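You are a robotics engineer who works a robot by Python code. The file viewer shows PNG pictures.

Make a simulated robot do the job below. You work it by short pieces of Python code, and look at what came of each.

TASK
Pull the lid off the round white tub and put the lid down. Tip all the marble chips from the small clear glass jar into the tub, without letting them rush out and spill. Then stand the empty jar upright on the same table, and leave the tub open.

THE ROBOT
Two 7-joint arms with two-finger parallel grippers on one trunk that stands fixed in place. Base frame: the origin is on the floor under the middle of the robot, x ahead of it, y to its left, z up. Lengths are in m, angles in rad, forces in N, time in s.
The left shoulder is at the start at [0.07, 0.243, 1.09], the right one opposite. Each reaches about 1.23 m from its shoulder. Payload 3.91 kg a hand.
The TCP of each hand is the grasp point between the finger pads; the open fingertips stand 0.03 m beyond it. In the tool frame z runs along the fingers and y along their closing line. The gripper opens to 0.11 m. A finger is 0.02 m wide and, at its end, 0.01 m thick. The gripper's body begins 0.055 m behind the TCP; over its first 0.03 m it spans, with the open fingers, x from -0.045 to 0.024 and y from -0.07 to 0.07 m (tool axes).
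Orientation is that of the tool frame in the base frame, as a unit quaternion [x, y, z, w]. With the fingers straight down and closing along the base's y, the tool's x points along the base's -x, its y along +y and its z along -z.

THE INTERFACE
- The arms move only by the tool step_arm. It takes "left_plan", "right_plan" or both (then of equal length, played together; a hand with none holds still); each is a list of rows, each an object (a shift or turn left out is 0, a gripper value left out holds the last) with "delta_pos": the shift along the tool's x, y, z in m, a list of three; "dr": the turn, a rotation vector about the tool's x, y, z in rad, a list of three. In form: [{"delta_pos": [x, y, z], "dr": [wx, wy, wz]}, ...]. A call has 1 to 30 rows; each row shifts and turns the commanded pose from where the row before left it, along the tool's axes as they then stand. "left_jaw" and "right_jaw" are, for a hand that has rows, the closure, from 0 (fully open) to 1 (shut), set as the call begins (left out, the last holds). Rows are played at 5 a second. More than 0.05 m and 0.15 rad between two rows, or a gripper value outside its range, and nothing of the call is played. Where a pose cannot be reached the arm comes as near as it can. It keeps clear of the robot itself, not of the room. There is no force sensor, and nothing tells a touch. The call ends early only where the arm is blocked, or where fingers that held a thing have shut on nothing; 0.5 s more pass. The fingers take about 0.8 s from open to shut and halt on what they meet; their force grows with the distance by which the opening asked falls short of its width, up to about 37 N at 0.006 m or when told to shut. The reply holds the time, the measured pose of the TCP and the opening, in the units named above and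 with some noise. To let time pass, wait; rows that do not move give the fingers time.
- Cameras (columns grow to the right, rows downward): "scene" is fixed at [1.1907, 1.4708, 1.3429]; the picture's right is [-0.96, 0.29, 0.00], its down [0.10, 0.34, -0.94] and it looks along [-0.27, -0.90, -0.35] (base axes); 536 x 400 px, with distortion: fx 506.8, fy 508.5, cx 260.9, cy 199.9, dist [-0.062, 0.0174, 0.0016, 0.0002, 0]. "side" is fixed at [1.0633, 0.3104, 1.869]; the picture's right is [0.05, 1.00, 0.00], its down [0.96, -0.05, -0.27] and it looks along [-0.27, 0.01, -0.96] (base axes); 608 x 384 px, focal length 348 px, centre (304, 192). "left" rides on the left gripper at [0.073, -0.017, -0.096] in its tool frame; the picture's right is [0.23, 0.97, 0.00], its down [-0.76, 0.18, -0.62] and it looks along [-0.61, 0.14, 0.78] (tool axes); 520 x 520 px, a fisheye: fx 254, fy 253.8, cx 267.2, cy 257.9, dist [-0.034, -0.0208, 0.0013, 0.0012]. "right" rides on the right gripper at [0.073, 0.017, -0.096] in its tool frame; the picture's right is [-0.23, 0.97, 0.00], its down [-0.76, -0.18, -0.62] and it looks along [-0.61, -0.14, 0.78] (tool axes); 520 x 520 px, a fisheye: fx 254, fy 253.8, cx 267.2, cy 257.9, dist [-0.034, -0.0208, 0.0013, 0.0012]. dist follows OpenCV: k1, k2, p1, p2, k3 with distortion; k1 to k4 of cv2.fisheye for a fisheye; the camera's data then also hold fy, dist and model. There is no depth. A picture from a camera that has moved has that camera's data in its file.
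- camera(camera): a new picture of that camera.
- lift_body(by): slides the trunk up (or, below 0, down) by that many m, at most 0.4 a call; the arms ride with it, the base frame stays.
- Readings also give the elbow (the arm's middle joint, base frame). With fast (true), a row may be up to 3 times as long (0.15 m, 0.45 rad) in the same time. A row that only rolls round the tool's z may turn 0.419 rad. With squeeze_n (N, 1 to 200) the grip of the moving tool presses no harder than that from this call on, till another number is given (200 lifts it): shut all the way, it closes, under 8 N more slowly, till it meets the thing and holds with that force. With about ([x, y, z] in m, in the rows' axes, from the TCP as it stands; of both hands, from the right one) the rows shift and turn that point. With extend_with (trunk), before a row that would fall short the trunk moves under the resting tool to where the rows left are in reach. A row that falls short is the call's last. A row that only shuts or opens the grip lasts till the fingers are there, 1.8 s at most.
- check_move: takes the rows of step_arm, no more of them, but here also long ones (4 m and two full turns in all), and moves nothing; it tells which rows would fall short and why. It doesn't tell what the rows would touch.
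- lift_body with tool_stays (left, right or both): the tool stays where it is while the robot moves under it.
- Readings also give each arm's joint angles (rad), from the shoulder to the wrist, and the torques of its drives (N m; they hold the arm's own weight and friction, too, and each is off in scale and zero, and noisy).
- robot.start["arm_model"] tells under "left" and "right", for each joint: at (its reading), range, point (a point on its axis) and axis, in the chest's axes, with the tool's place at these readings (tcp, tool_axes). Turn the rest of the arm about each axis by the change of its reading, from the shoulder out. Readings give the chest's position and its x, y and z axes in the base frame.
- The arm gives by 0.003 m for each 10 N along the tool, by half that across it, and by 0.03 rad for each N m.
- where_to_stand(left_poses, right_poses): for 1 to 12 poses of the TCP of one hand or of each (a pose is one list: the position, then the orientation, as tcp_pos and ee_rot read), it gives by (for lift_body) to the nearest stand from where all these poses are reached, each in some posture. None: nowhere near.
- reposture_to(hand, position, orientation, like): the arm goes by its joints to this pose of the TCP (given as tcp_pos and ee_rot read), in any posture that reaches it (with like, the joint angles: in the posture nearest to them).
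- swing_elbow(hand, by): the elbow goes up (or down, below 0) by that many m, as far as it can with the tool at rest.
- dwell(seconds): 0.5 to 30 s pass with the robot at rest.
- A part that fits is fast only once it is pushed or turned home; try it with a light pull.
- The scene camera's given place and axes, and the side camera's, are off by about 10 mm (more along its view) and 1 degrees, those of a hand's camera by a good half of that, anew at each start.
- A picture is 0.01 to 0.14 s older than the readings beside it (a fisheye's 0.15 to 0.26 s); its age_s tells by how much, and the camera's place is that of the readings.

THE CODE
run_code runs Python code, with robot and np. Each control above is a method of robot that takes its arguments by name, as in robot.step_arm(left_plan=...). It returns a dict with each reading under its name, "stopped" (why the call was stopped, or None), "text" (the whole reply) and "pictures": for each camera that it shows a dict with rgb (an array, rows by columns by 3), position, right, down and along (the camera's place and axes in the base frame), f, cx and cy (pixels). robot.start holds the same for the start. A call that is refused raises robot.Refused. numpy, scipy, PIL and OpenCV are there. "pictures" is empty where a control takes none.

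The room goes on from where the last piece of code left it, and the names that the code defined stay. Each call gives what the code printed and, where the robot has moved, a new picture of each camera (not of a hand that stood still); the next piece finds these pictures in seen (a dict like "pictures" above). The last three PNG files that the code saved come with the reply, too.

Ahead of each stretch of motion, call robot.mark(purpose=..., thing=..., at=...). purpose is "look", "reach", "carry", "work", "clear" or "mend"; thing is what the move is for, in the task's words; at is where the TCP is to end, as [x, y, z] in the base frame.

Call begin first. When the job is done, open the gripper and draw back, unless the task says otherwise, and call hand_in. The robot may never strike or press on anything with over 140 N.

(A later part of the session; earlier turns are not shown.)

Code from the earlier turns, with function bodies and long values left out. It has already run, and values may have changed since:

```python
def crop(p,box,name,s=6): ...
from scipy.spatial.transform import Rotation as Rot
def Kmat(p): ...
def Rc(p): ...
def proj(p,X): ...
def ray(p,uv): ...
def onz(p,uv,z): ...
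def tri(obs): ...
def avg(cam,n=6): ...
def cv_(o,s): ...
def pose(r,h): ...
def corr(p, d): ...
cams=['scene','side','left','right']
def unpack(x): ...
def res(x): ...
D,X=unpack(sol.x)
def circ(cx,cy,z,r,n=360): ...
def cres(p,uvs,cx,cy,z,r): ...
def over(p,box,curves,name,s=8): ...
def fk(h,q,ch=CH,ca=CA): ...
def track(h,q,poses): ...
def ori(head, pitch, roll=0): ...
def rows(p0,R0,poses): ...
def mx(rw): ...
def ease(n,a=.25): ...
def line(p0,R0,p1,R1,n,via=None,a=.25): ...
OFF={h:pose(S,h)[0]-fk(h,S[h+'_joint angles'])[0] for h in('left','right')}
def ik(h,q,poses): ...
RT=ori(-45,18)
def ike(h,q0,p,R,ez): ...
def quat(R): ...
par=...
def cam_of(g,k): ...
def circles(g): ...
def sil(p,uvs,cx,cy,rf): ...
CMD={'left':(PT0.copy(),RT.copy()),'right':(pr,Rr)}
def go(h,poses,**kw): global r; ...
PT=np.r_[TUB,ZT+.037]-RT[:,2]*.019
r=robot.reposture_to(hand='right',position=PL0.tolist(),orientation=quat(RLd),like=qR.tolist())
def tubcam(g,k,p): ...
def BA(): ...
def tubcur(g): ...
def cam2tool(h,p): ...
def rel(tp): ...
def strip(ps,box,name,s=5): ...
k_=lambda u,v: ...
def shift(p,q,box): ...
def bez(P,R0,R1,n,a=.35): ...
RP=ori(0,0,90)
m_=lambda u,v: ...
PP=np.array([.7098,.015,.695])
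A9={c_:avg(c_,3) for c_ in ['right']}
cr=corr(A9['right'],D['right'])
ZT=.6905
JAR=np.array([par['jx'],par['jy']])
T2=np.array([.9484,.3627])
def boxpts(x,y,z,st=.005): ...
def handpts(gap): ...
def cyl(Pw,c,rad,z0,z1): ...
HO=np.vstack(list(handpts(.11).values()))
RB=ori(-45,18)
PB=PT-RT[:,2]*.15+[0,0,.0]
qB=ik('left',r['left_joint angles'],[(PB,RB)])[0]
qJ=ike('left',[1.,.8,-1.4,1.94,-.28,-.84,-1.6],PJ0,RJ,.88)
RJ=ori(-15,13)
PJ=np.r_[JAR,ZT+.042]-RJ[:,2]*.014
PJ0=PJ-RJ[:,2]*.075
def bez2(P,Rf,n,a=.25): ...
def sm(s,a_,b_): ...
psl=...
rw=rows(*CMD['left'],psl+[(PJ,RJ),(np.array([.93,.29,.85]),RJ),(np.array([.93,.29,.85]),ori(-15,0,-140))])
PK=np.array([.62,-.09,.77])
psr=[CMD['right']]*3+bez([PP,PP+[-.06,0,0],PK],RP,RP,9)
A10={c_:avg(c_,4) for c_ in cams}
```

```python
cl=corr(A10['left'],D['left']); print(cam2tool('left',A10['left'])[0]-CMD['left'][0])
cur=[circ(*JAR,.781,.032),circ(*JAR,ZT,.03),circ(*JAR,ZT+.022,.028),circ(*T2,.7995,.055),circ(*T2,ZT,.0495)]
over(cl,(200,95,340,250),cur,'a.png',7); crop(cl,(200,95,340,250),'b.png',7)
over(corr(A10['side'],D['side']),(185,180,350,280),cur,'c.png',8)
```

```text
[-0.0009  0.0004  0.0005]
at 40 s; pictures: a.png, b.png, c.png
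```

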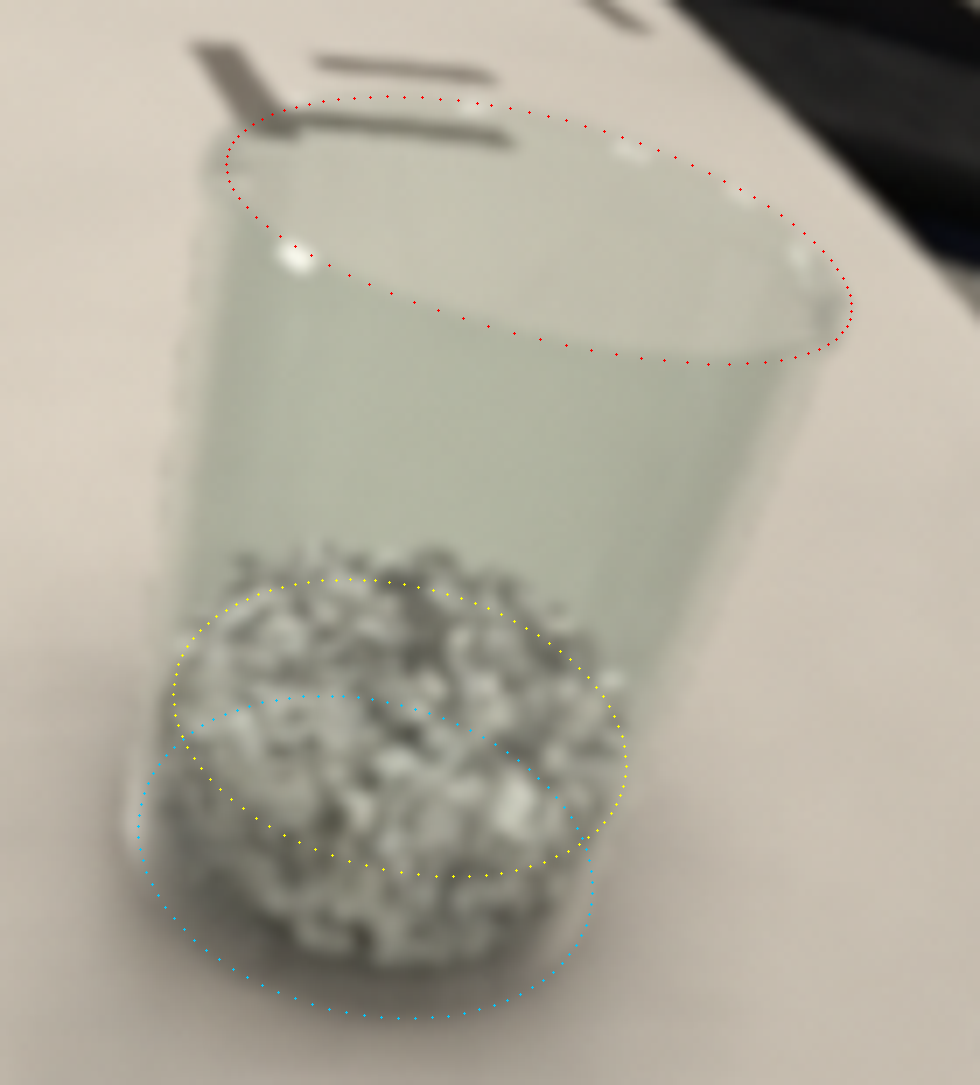

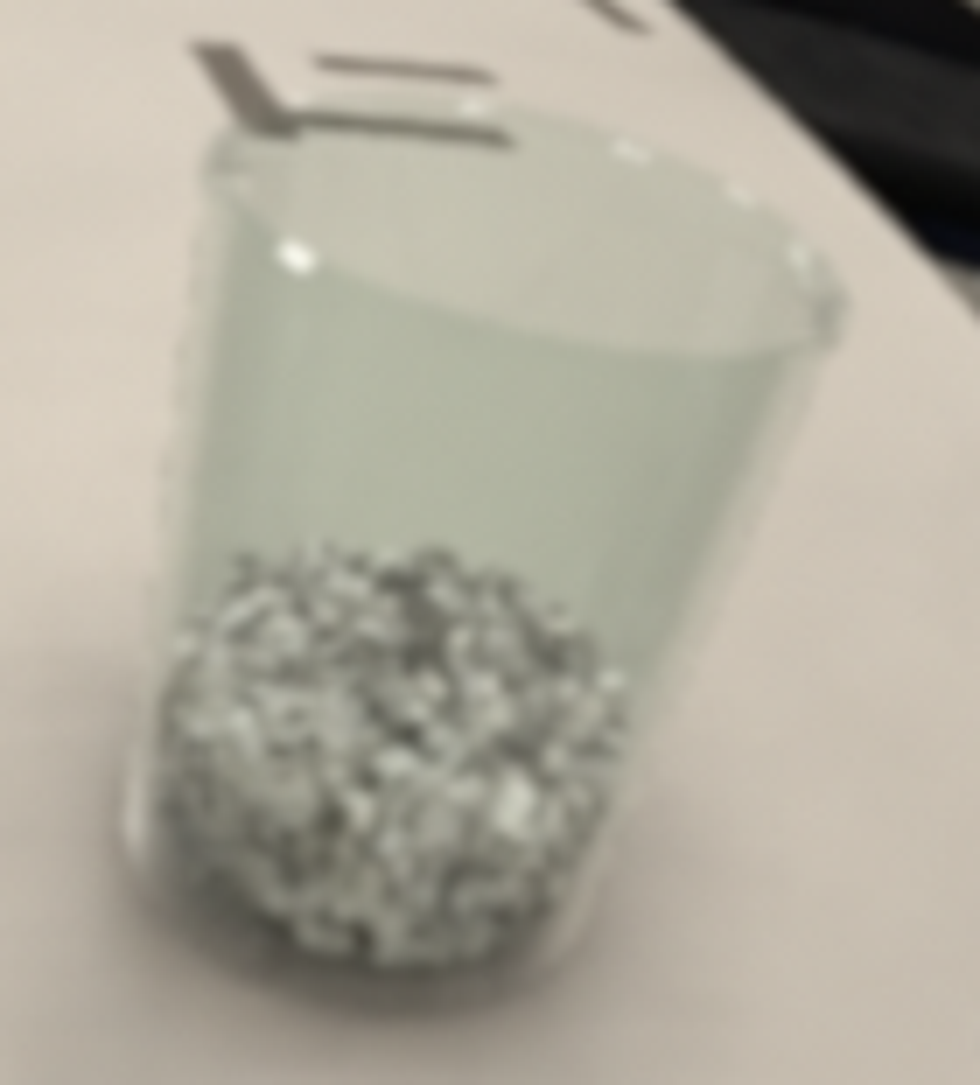

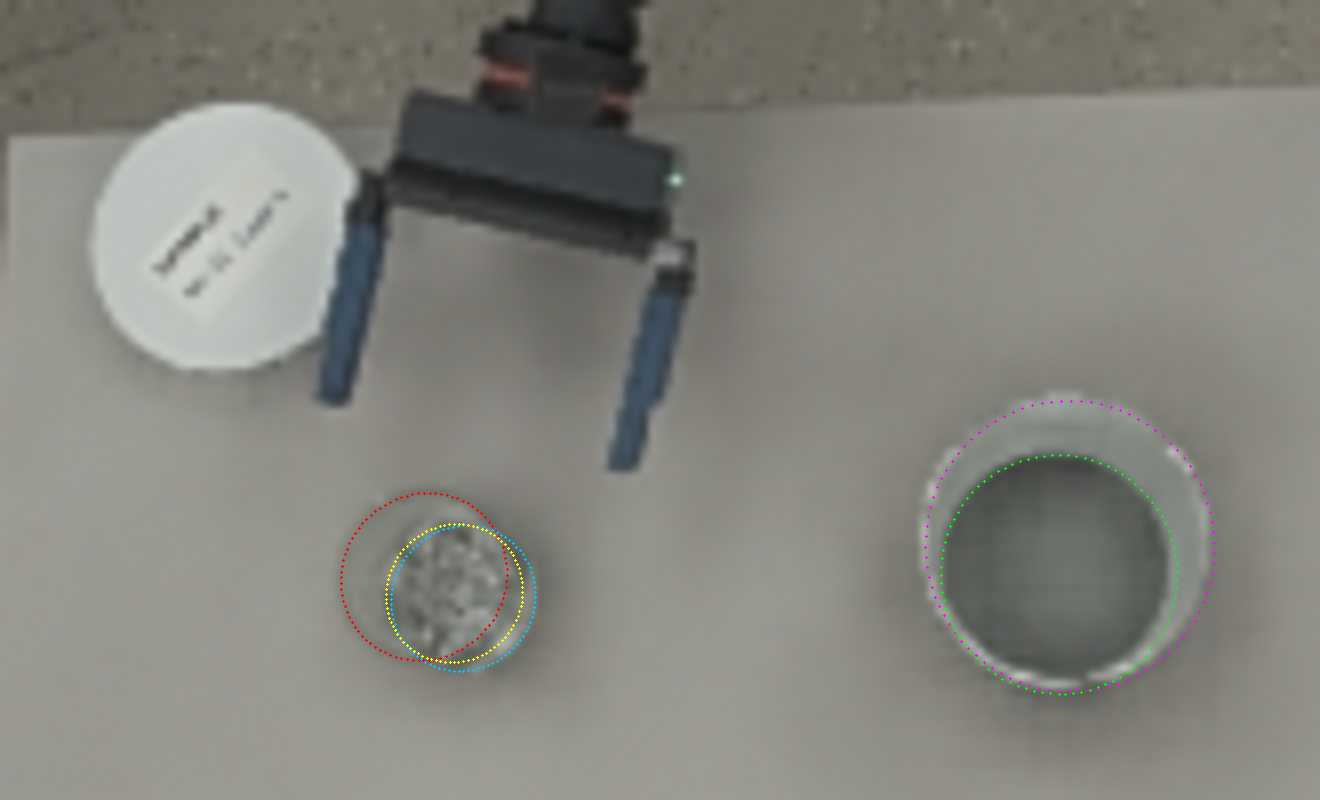

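```python
JAR=JAR+[.0003,.001]; T2=np.array([.9465,.3615])
PJ=np.r_[JAR,ZT+.042]-RJ[:,2]*.014
robot.mark(purpose='reach',thing='small clear glass jar',at=PJ.tolist())
go('left',line(*CMD['left'],PJ,RJ,8,a=.4),left_jaw=.2)
go('left',[CMD['left']],left_jaw=1,squeeze_n=22)
A11={c_:avg(c_,3) for c_ in ['left','scene']}
HP=handpts(.062)
hd=np.r_[RJ[:2,2]/np.linalg.norm(RJ[:2,2]),0]; dd=np.array([-hd[1],hd[0],0])
JP=(np.vstack([circ(*JAR,z,.030+.0025*(z-ZT)/.09,60) for z in np.linspace(ZT,.781,31)])-PJ)@RJ
LIP=(np.r_[JAR,.781]+dd*.032-PJ)@RJ
ALL=np.vstack(list(HP.values())+[JP])
def tubclear(W):
    rr_=np.hypot(*(W[:,:2]-T2).T); z=np.clip(W[:,2],ZT,.8); return np.hypot(rr_-(.0495+.0055*(z-ZT)/.11),W[:,2]-z).min()
def pourpose(th,u,z):
    R=Rot.from_rotvec(-hd*np.radians(th)).as_matrix()@RJ; return np.r_[T2,z]+dd*u-R@LIP,R
for th in (30,45,60,75,85,95,105,115,125,135,145):
  for u in (-.03,-.02,-.01):
    for z in np.arange(.9,.78,-.001):
        p,R=pourpose(th,u,z)
        if tubclear(p+ALL@R.T)<.007: break
    print(th,u,round(z,3),p.round(3),{k:round(tubclear(p+v@R.T),3) for k,v in {**HP,'jar':JP}.items()})
```

```text
t 41.7 stopped None pos [0.9358 0.1174 0.7356] err mm [ 0.1 -0.8 -0. ] rot err [-0.002 -0.     0.   ] gap 0.0882 
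 q [1.052, 0.693, -1.433, 1.684, -0.257, -0.721, -1.593] tau [42.43, 7.72, 17.04, 6.35, -0.57, -0.11, -0.09] elbow [0.4555, 0.5627, 0.8778]
t 43.1 stopped None pos [0.9357 0.1175 0.7354] err mm [-0.  -0.7 -0.2] rot err [-0.004 -0.005 -0.001] gap 0.0634 
 q [1.054, 0.695, -1.435, 1.686, -0.25, -0.721, -1.597] tau [43.21, 7.91, 17.1, 6.52, -0.73, 0.0, 0.03] elbow [0.4531, 0.5575, 0.8783]
30 -0.03 0.865 [0.913 0.287 0.842] {'fing': np.float64(0.007), 'body': np.float64(0.025), 'cam': np.float64(0.093), 'jar': np.float64(0.012)}
30 -0.02 0.871 [0.915 0.297 0.848] {'fing': np.float64(0.016), 'body': np.float64(0.024), 'cam': np.float64(0.099), 'jar': np.float64(0.007)}
30 -0.01 0.884 [0.918 0.307 0.861] {'fing': np.float64(0.032), 'body': np.float64(0.029), 'cam': np.float64(0.112), 'jar': np.float64(0.007)}
45 -0.03 0.853 [0.911 0.283 0.844] {'fing': np.float64(0.006), 'body': np.float64(0.023), 'cam': np.float64(0.076), 'jar': np.float64(0.021)}
45 -0.02 0.856 [0.914 0.293 0.847] {'fing': np.float64(0.007), 'body': np.float64(0.022), 'cam': np.float64(0.079), 'jar': np.float64(0.016)}
45 -0.01 0.854 [0.917 0.303 0.845] {'fing': np.float64(0.007), 'body': np.float64(0.018), 'cam': np.float64(0.078), 'jar': np.float64(0.008)}
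60 -0.03 0.838 [0.911 0.283 0.843] {'fing': np.float64(0.006), 'body': np.float64(0.016), 'cam': np.float64(0.056), 'jar': np.float64(0.021)}
60 -0.02 0.844 [0.914 0.292 0.849] {'fing': np.float64(0.007), 'body': np.float64(0.018), 'cam': np.float64(0.062), 'jar': np.float64(0.022)}
60 -0.01 0.847 [0.916 0.302 0.852] {'fing': np.float64(0.006), 'body': np.float64(0.018), 'cam': np.float64(0.065), 'jar': np.float64(0.02)}
75 -0.03 0.827 [0.912 0.286 0.846] {'fing': np.float64(0.007), 'body': np.float64(0.015), 'cam': np.float64(0.041), 'jar': np.float64(0.02)}
75 -0.02 0.831 [0.915 0.295 0.85 ] {'fing': np.float64(0.006), 'body': np.float64(0.011), 'cam': np.float64(0.045), 'jar': np.float64(0.022)}
75 -0.01 0.834 [0.917 0.305 0.853] {'fing': np.float64(0.007), 'body': np.float64(0.01), 'cam': np.float64(0.048), 'jar': np.float64(0.022)}
85 -0.03 0.808 [0.913 0.29  0.836] {'fing': np.float64(0.01), 'body': np.float64(0.018), 'cam': np.float64(0.027), 'jar': np.float64(0.006)}
85 -0.02 0.824 [0.916 0.299 0.852] {'fing': np.float64(0.006), 'body': np.float64(0.013), 'cam': np.float64(0.036), 'jar': np.float64(0.021)}
85 -0.01 0.825 [0.918 0.309 0.853] {'fing': np.float64(0.006), 'body': np.float64(0.009), 'cam': np.float64(0.038), 'jar': np.float64(0.022)}
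95 -0.03 0.804 [0.915 0.295 0.84 ] {'fing': np.float64(0.011), 'body': np.float64(0.019), 'cam': np.float64(0.026), 'jar': np.float64(0.006)}
95 -0.02 0.818 [0.917 0.305 0.854] {'fing': np.float64(0.006), 'body': np.float64(0.014), 'cam': np.float64(0.03), 'jar': np.float64(0.021)}
95 -0.01 0.819 [0.92  0.314 0.855] {'fing': np.float64(0.007), 'body': np.float64(0.011), 'cam': np.float64(0.033), 'jar': np.float64(0.024)}
105 -0.03 0.8 [0.916 0.302 0.843] {'fing': np.float64(0.011), 'body': np.float64(0.018), 'cam': np.float64(0.027), 'jar': np.float64(0.007)}
105 -0.02 0.811 [0.919 0.311 0.854] {'fing': np.float64(0.006), 'body': np.float64(0.015), 'cam': np.float64(0.028), 'jar': np.float64(0.02)}
105 -0.01 0.814 [0.922 0.321 0.857] {'fing': np.float64(0.007), 'body': np.float64(0.011), 'cam': np.float64(0.03), 'jar': np.float64(0.026)}
115 -0.03 0.795 [0.918 0.309 0.843] {'fing': np.float64(0.011), 'body': np.float64(0.017), 'cam': np.float64(0.026), 'jar': np.float64(0.006)}
115 -0.02 0.805 [0.921 0.319 0.853] {'fing': np.float64(0.007), 'body': np.float64(0.015), 'cam': np.float64(0.028), 'jar': np.float64(0.02)}
115 -0.01 0.808 [0.924 0.329 0.856] {'fing': np.float64(0.007), 'body': np.float64(0.011), 'cam': np.float64(0.03), 'jar': np.float64(0.027)}
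125 -0.03 0.79 [0.921 0.318 0.842] {'fing': np.float64(0.009), 'body': np.float64(0.015), 'cam': np.float64(0.026), 'jar': np.float64(0.006)}
125 -0.02 0.799 [0.923 0.328 0.851] {'fing': np.float64(0.007), 'body': np.float64(0.014), 'cam': np.float64(0.028), 'jar': np.float64(0.02)}
125 -0.01 0.802 [0.926 0.337 0.854] {'fing': np.float64(0.006), 'body': np.float64(0.011), 'cam': np.float64(0.03), 'jar': np.float64(0.028)}
135 -0.03 0.785 [0.923 0.327 0.84 ] {'fing': np.float64(0.007), 'body': np.float64(0.012), 'cam': np.float64(0.024), 'jar': np.float64(0.007)}
135 -0.02 0.794 [0.926 0.337 0.849] {'fing': np.float64(0.007), 'body': np.float64(0.012), 'cam': np.float64(0.026), 'jar': np.float64(0.021)}
135 -0.01 0.797 [0.928 0.346 0.852] {'fing': np.float64(0.006), 'body': np.float64(0.01), 'cam': np.float64(0.029), 'jar': np.float64(0.027)}
145 -0.03 0.783 [0.926 0.336 0.839] {'fing': np.float64(0.006), 'body': np.float64(0.01), 'cam': np.float64(0.023), 'jar': np.float64(0.011)}
145 -0.02 0.79 [0.928 0.346 0.846] {'fing': np.float64(0.007), 'body': np.float64(0.01), 'cam': np.float64(0.025), 'jar': np.float64(0.023)}
145 -0.01 0.792 [0.931 0.356 0.848] {'fing': np.float64(0.006), 'body': np.float64(0.008), 'cam': np.float64(0.027), 'jar': np.float64(0.021)}
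at 43 s; pictures: scene, left, side
```

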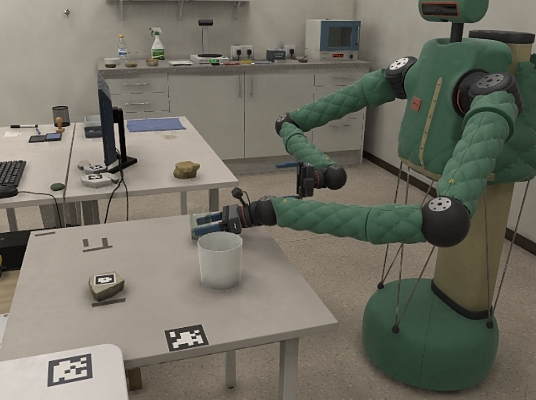

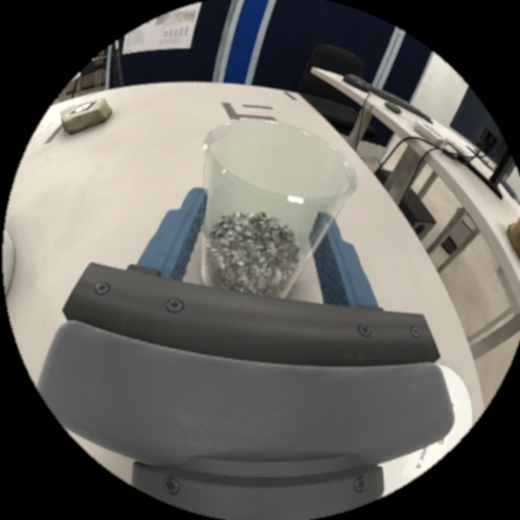

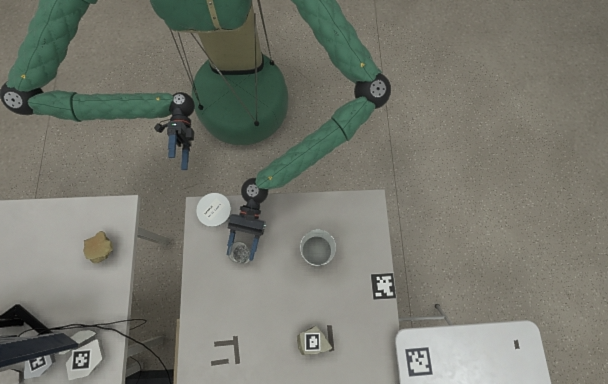

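```python
HP=handpts(.064); JP=(np.vstack([circ(*JAR,z,.0322,60) for z in np.linspace(ZT,.781,31)])-PJ)@RJ; ALL=np.vstack(list(HP.values())+[JP])
def pp(th): return pourpose(th,np.interp(th,[60,100,135],[-.023,-.021,-.014]),np.interp(th,[60,75,85,95,105,115,125,135,145],[.848,.835,.828,.821,.815,.810,.804,.799,.795]))
def tilt(th): return Rot.from_rotvec(-hd*np.radians(th)).as_matrix()@RJ
p60,_=pp(60)
psc=bez2([PJ,PJ+[0,0,.09],p60-dd*.09+[0,0,.012],p60],lambda s:tilt(60*np.clip((s-.15)/.85,0,1)**1.3),20,.3)
print([ (round(tubclear(p+ALL@R.T),3),round((p+ALL@R.T)[:,2].min()-ZT,3)) for p,R in psc]); print(mx(rows(*CMD['left'],psc)))
print([round(tubclear(p+ALL@R.T),3) for p,R in map(pp,range(60,150,10))])
t=robot.check_move(left_plan=rows(*CMD['left'],psc+[pp(t) for t in range(70,150,10)]))['text']; print(t)
if t.startswith('every'):
    robot.mark(purpose='carry',thing='small clear glass jar',at=p60.tolist())
    go('left',psc)
def look():
    A={c_:avg(c_,3) for c_ in ['left','scene','side']}
    p,R=CMD['left']; rim=p+((circ(*JAR,.781,.032)-PJ)@RJ)@R.T
    over(corr(A['side'],D['side']),(260,205,360,285),[rim[::3],circ(*T2,.8,.055)[::3]],'a.png',9)
    crop(A['scene'],(170,175,290,305),'b.png',7); crop(A['left'],(60,40,400,330),'c.png',3); return A
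A12=look()
```

```text
[(np.float64(0.126), np.float64(0.001)), (np.float64(0.126), np.float64(0.006)), (np.float64(0.125), np.float64(0.013)), (np.float64(0.123), np.float64(0.023)), (np.float64(0.121), np.float64(0.035)), (np.float64(0.116), np.float64(0.049)), (np.float64(0.109), np.float64(0.062)), (np.float64(0.101), np.float64(0.073)), (np.float64(0.093), np.float64(0.082)), (np.float64(0.085), np.float64(0.09)), (np.float64(0.076), np.float64(0.097)), (np.float64(0.067), np.float64(0.102)), (np.float64(0.056), np.float64(0.106)), (np.float64(0.044), np.float64(0.108)), (np.float64(0.033), np.float64(0.11)), (np.float64(0.024), np.float64(0.111)), (np.float64(0.018), np.float64(0.11)), (np.float64(0.014), np.float64(0.108)), (np.float64(0.011), np.float64(0.107)), (np.float64(0.01), np.float64(0.107))]
(np.float64(0.017239325987445264), np.float64(0.10303643006119056))
[np.float64(0.01), np.float64(0.01), np.float64(0.01), np.float64(0.009), np.float64(0.009), np.float64(0.009), np.float64(0.009), np.float64(0.009), np.float64(0.009)]
every row is in reach
t 47.4 stopped None pos [0.9143 0.2894 0.8553] err mm [ 1.2 -0.   2.3] rot err [ 0.002 -0.004 -0.003] gap 0.0638 
 q [0.853, 0.967, -1.012, 1.789, 0.115, -0.278, -1.004] tau [36.97, 16.77, 19.69, 6.97, -0.32, 0.76, -0.11] elbow [0.3331, 0.6698, 0.8874]
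at 48 s; pictures: scene, left, side, a.png, b.png, c.png
```

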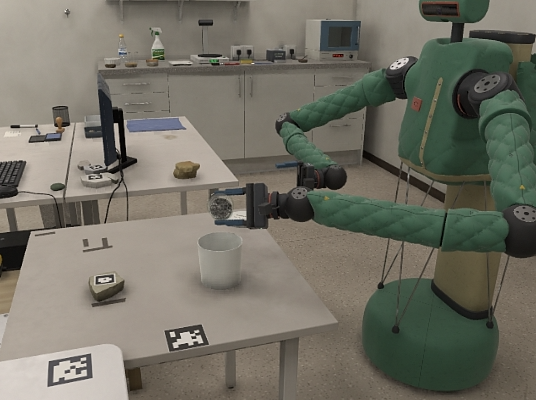

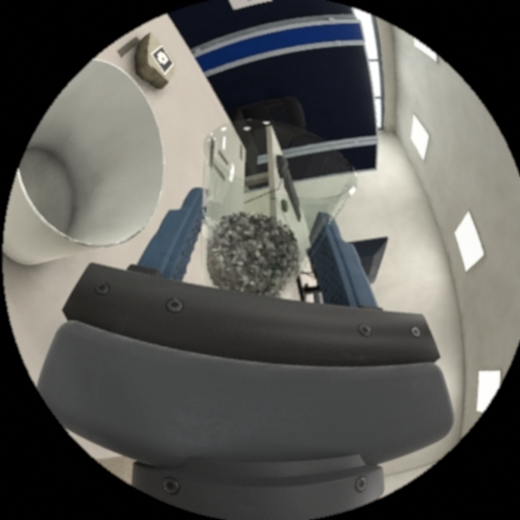

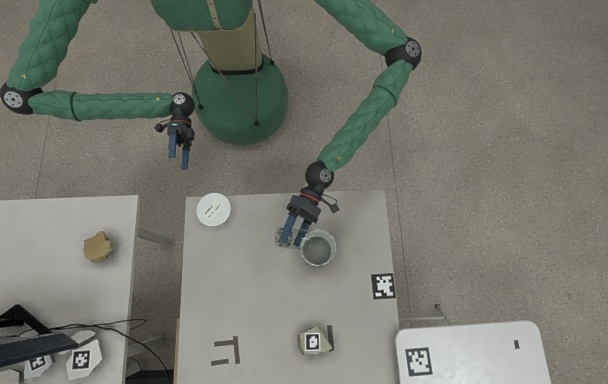

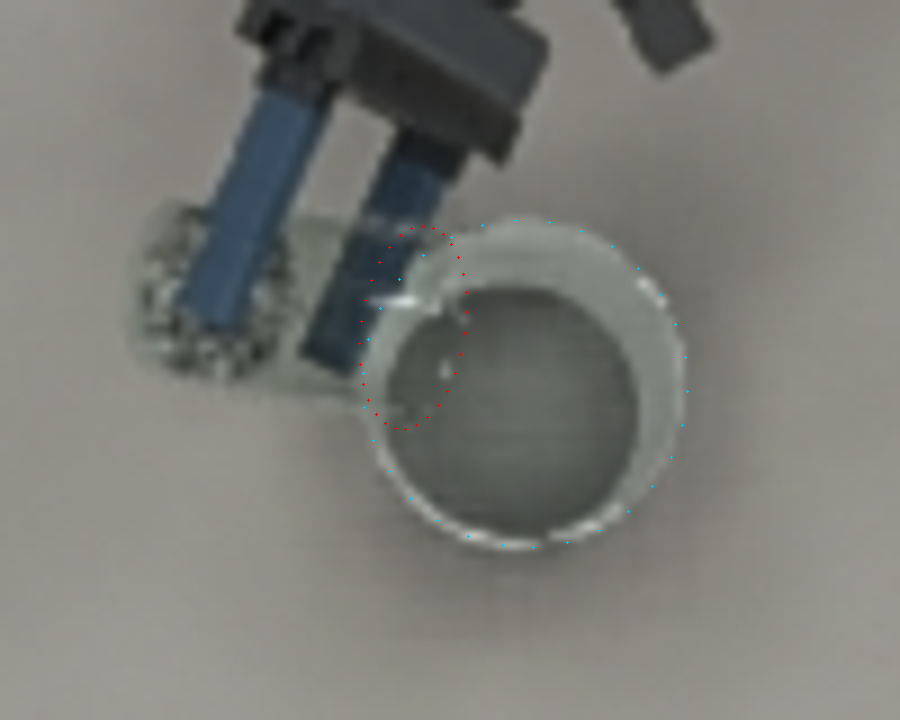

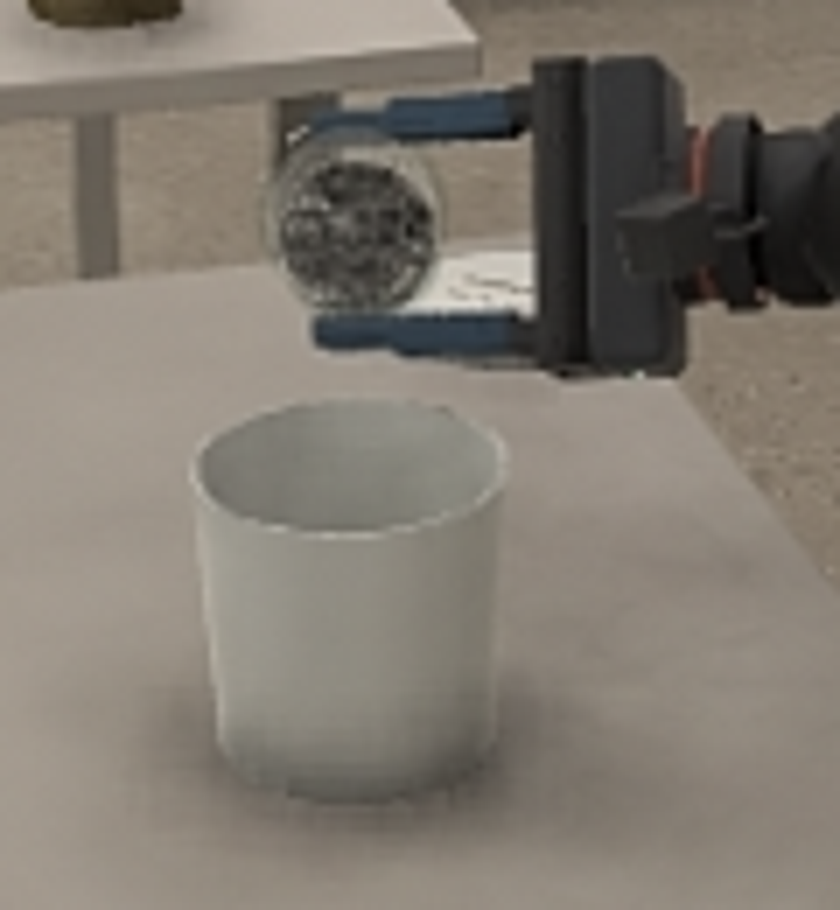

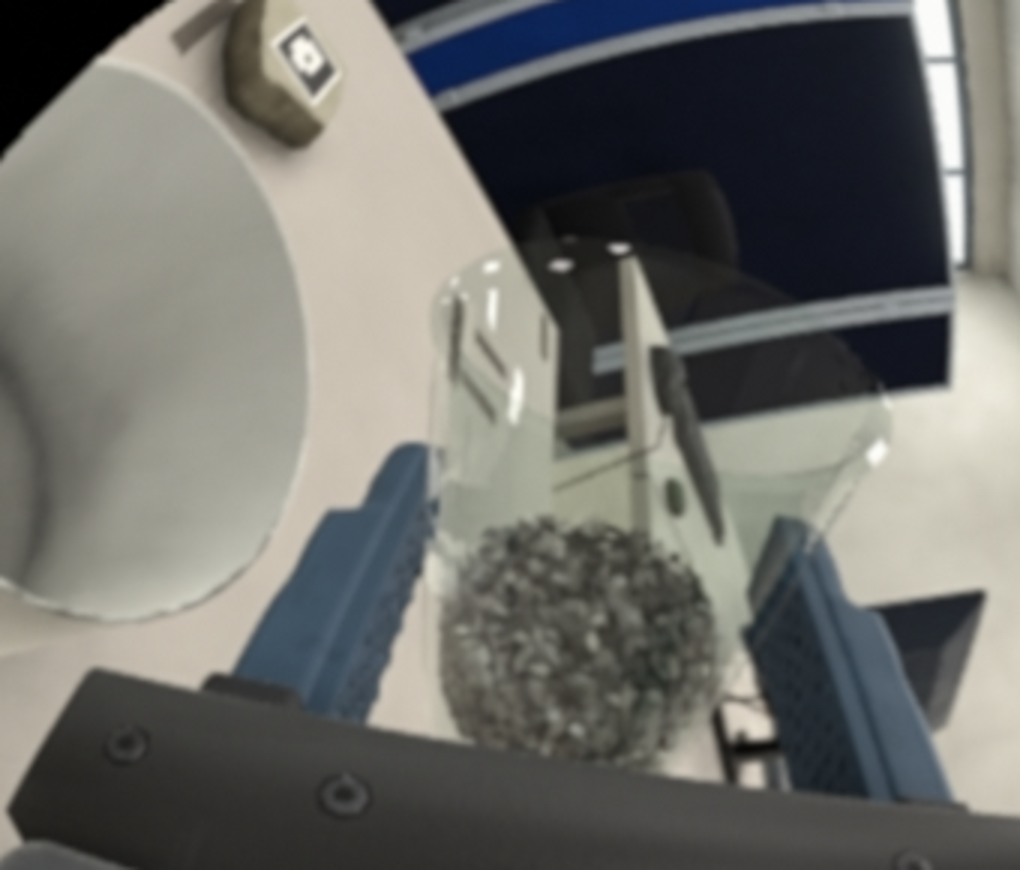

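```python
TH=60.
def tipto(ths):
    global TH
    robot.mark(purpose='work',thing='marble chips',at=pp(ths[-1])[0].tolist())
    go('left',[pp(t) for t in ths]); TH=ths[-1]
tipto(list(60+np.cumsum([1.5,2.5,2.5,2.5,2.5,2,2,2,1.5,1.5,1.5,1,1,1,1,1,1,1,1])))
print(TH); A13=look()
```

```text
t 51.9 stopped None pos [0.916  0.3012 0.8559] err mm [-0.   0.7 -0.6] rot err [-0.001 -0.005 -0.006] gap 0.0638 
 q [0.67, 0.892, -0.764, 1.752, 0.234, -0.159, -0.745] tau [35.69, 20.81, 17.67, 8.44, -0.23, 0.82, -0.12] elbow [0.3114, 0.647, 0.828]
90.0
at 52 s; pictures: scene, left, side, a.png, b.png, c.png
```

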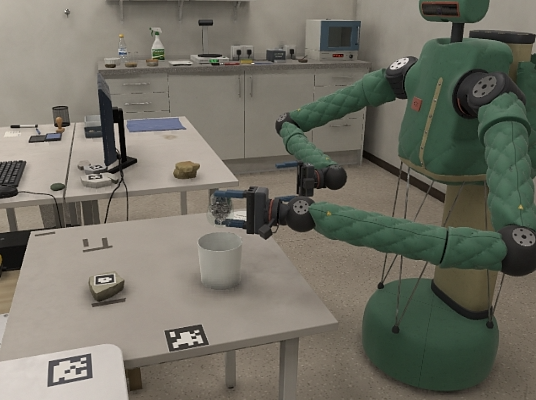

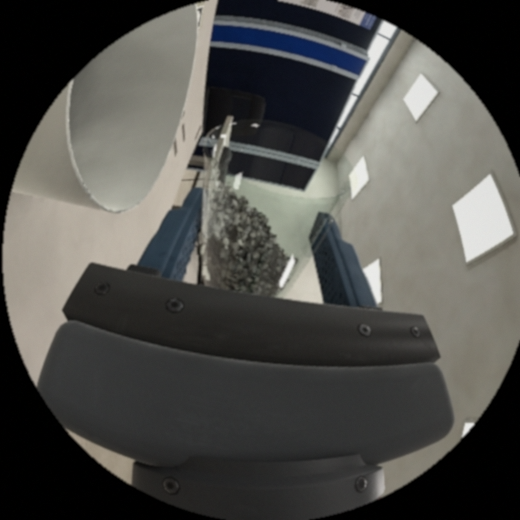

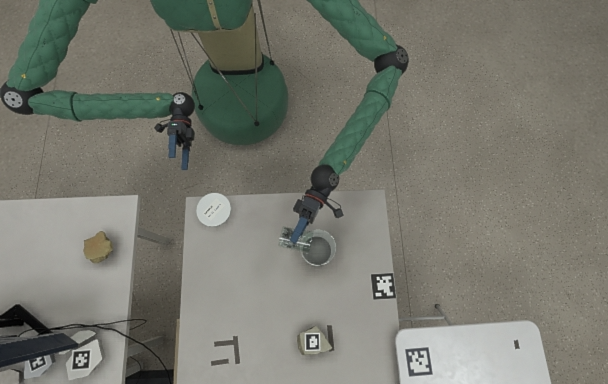

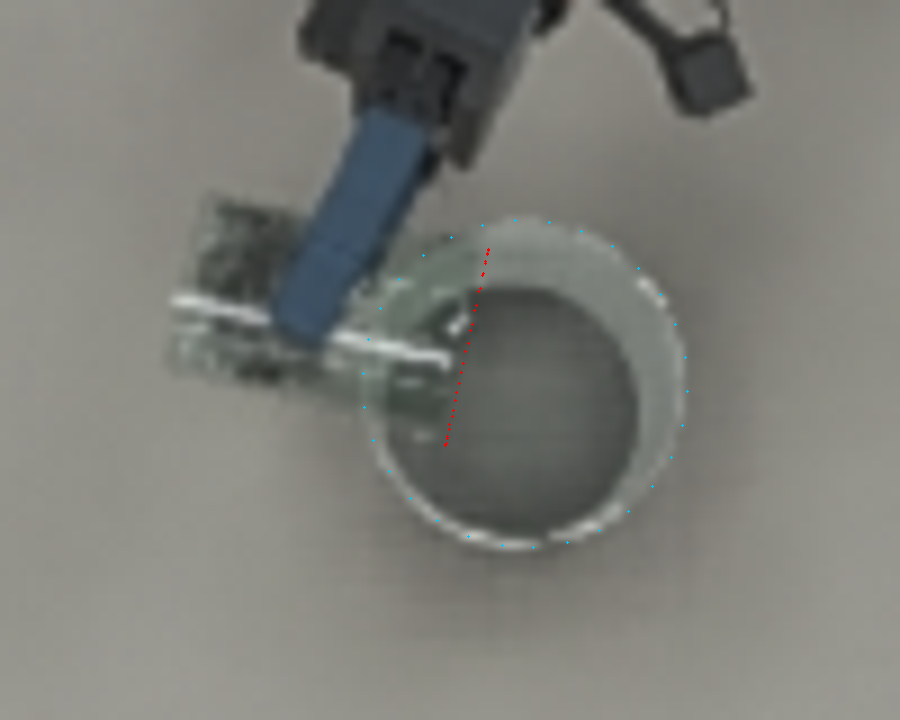

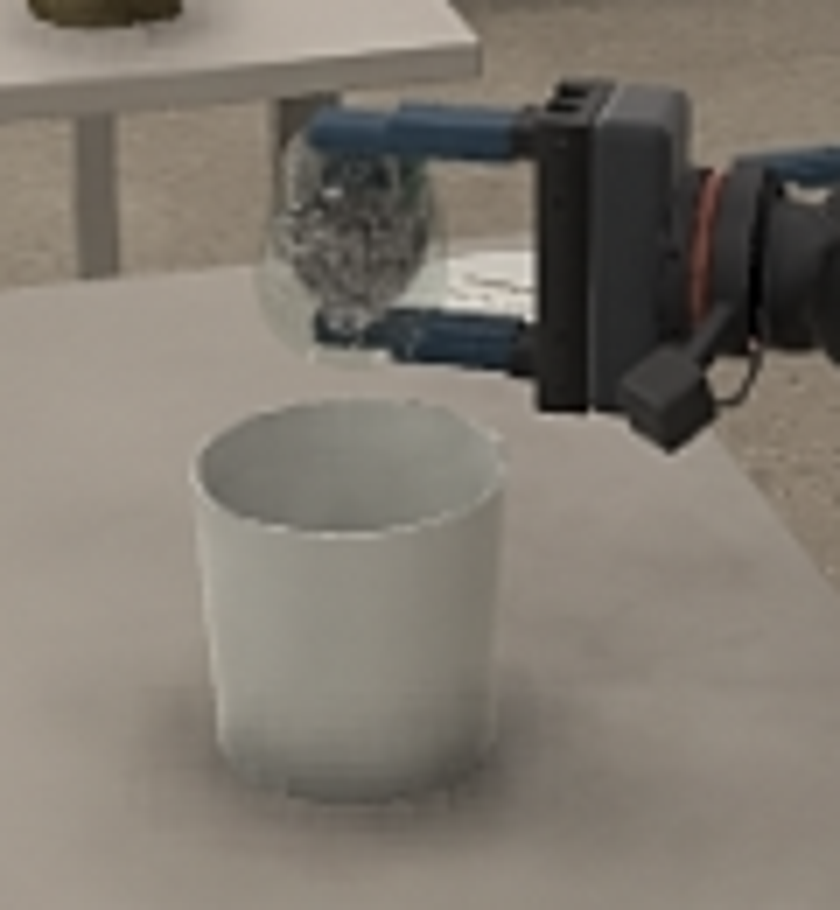

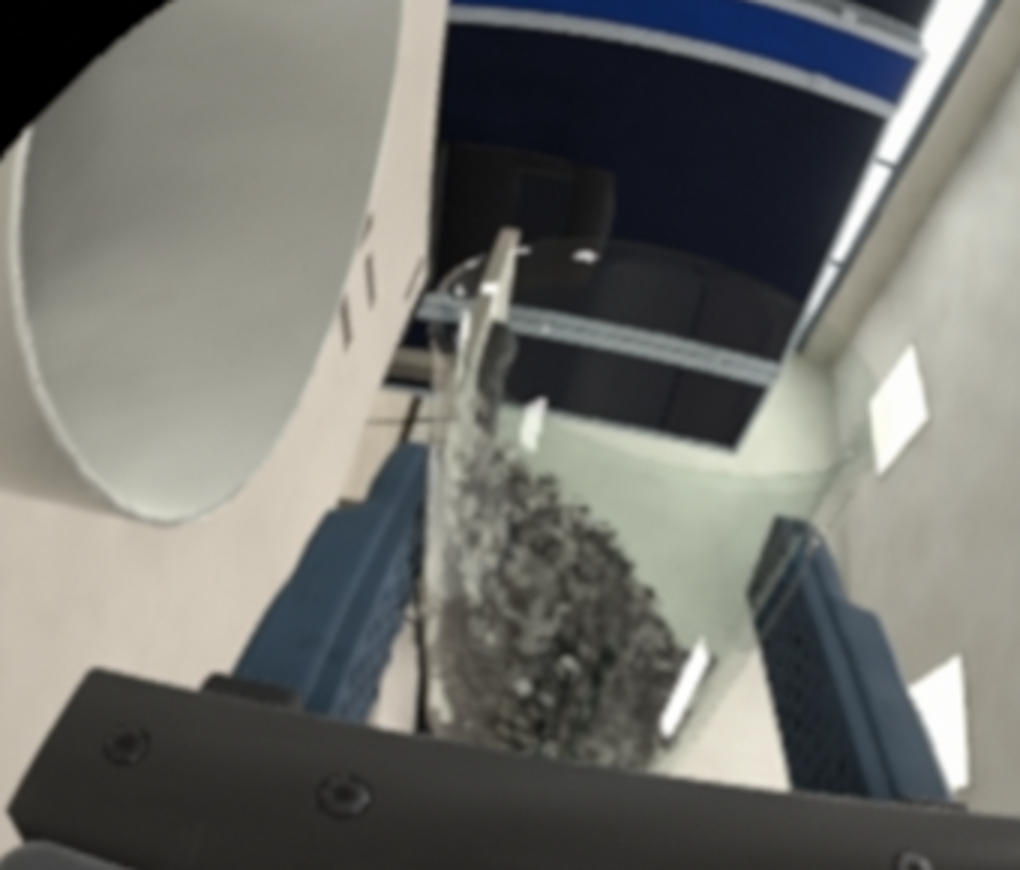

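```python
tipto(list(np.linspace(90,103,21)[1:]))
print(TH); A14=look()
```

```text
t 56.6 stopped None pos [0.9193 0.3091 0.8593] err mm [ 0.8 -0.5  1.7] rot err [0.001 0.001 0.002] gap 0.0638 
 q [0.611, 0.855, -0.674, 1.737, 0.3, -0.124, -0.649] tau [35.09, 20.16, 17.41, 10.08, -0.15, 1.13, -0.08] elbow [0.3067, 0.6348, 0.8013]
103.0
at 57 s; pictures: scene, left, side, a.png, b.png, c.png
```

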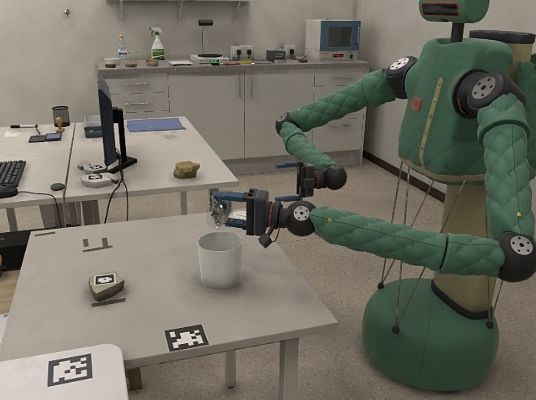

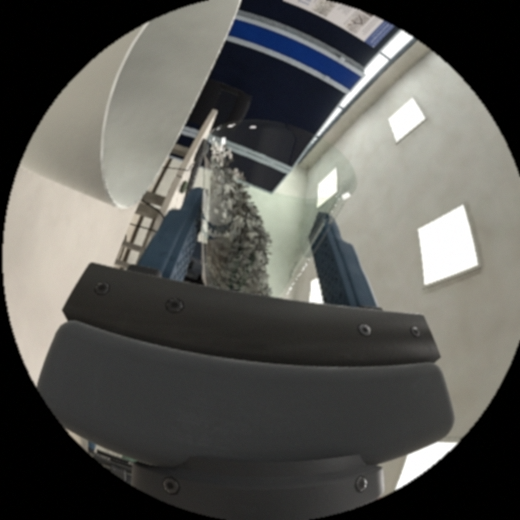

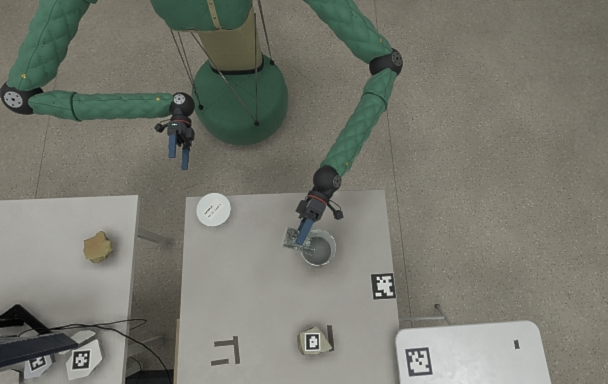

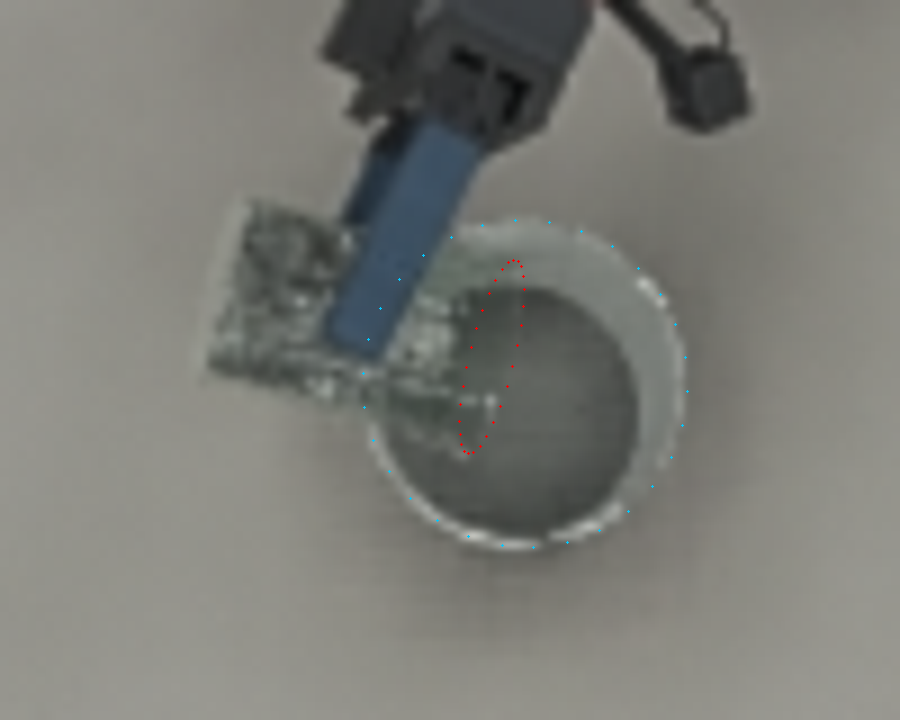

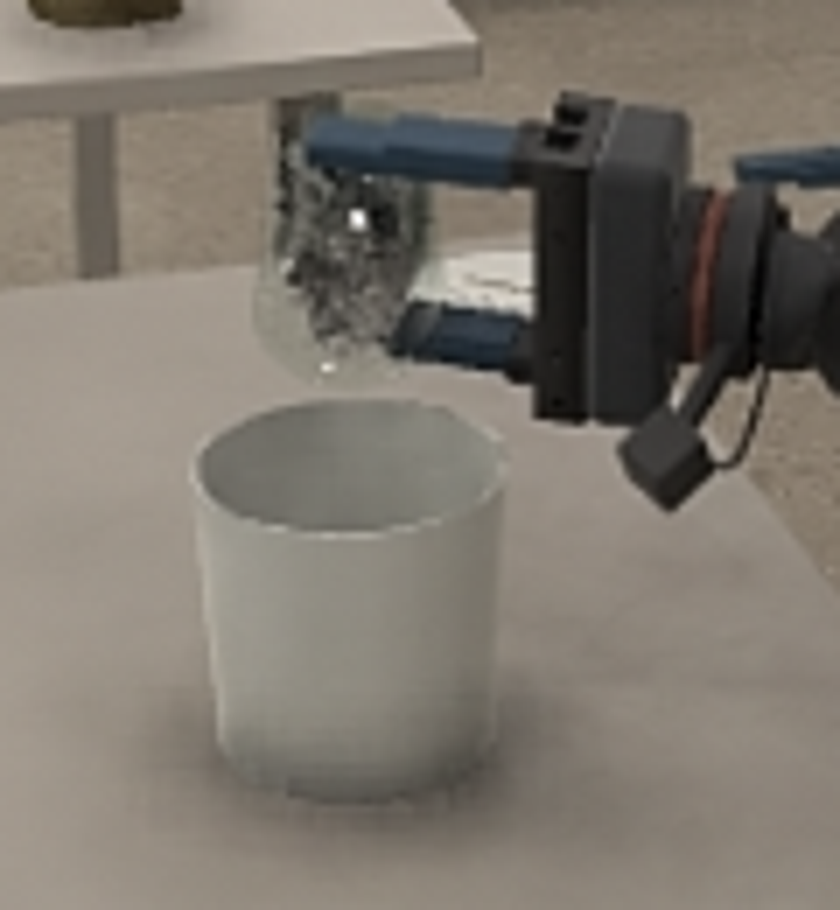

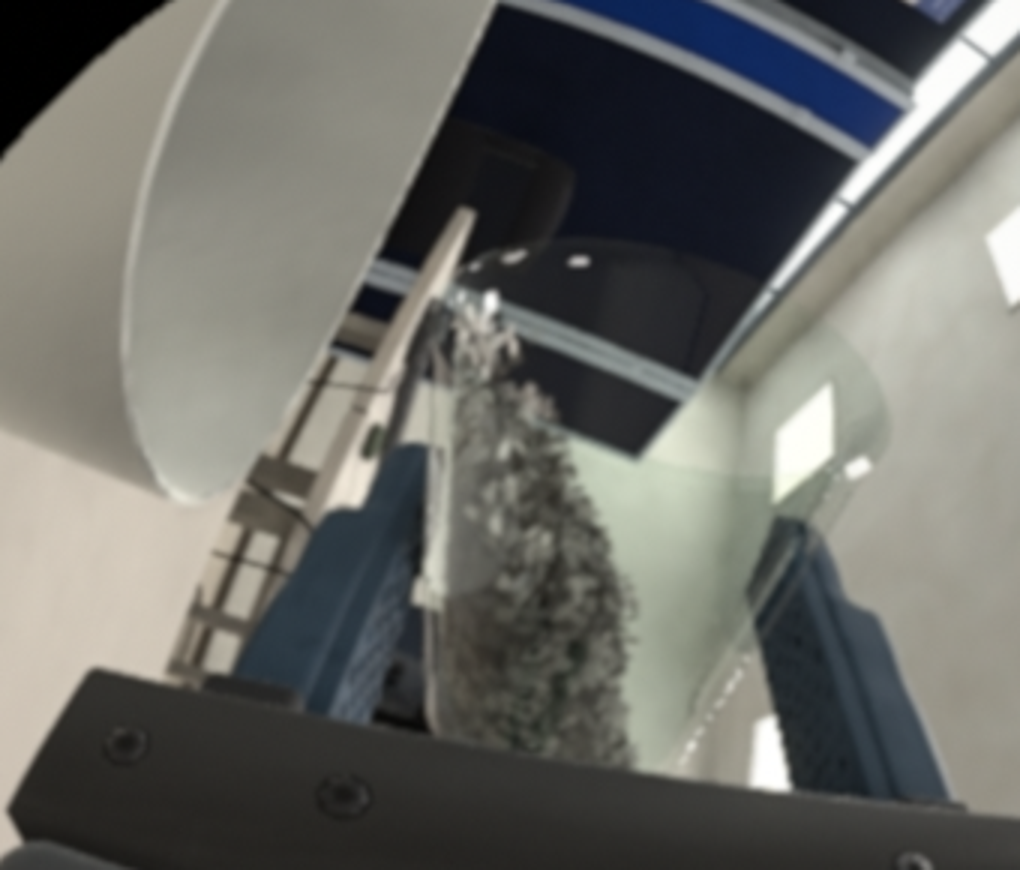

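```python
tipto(list(np.linspace(103,113,26)[1:]))
print(TH); A15=look()
```

```text
t 62.4 stopped None pos [0.9208 0.3197 0.8582] err mm [-0.2  0.7  0. ] rot err [ 0.001 -0.001  0.003] gap 0.0636 
 q [0.572, 0.833, -0.616, 1.723, 0.361, -0.091, -0.572] tau [35.92, 21.23, 16.82, 10.53, -0.2, 1.39, -0.11] elbow [0.3024, 0.6274, 0.7887]
113.0
at 63 s; pictures: scene, left, side, a.png, b.png, c.png
```

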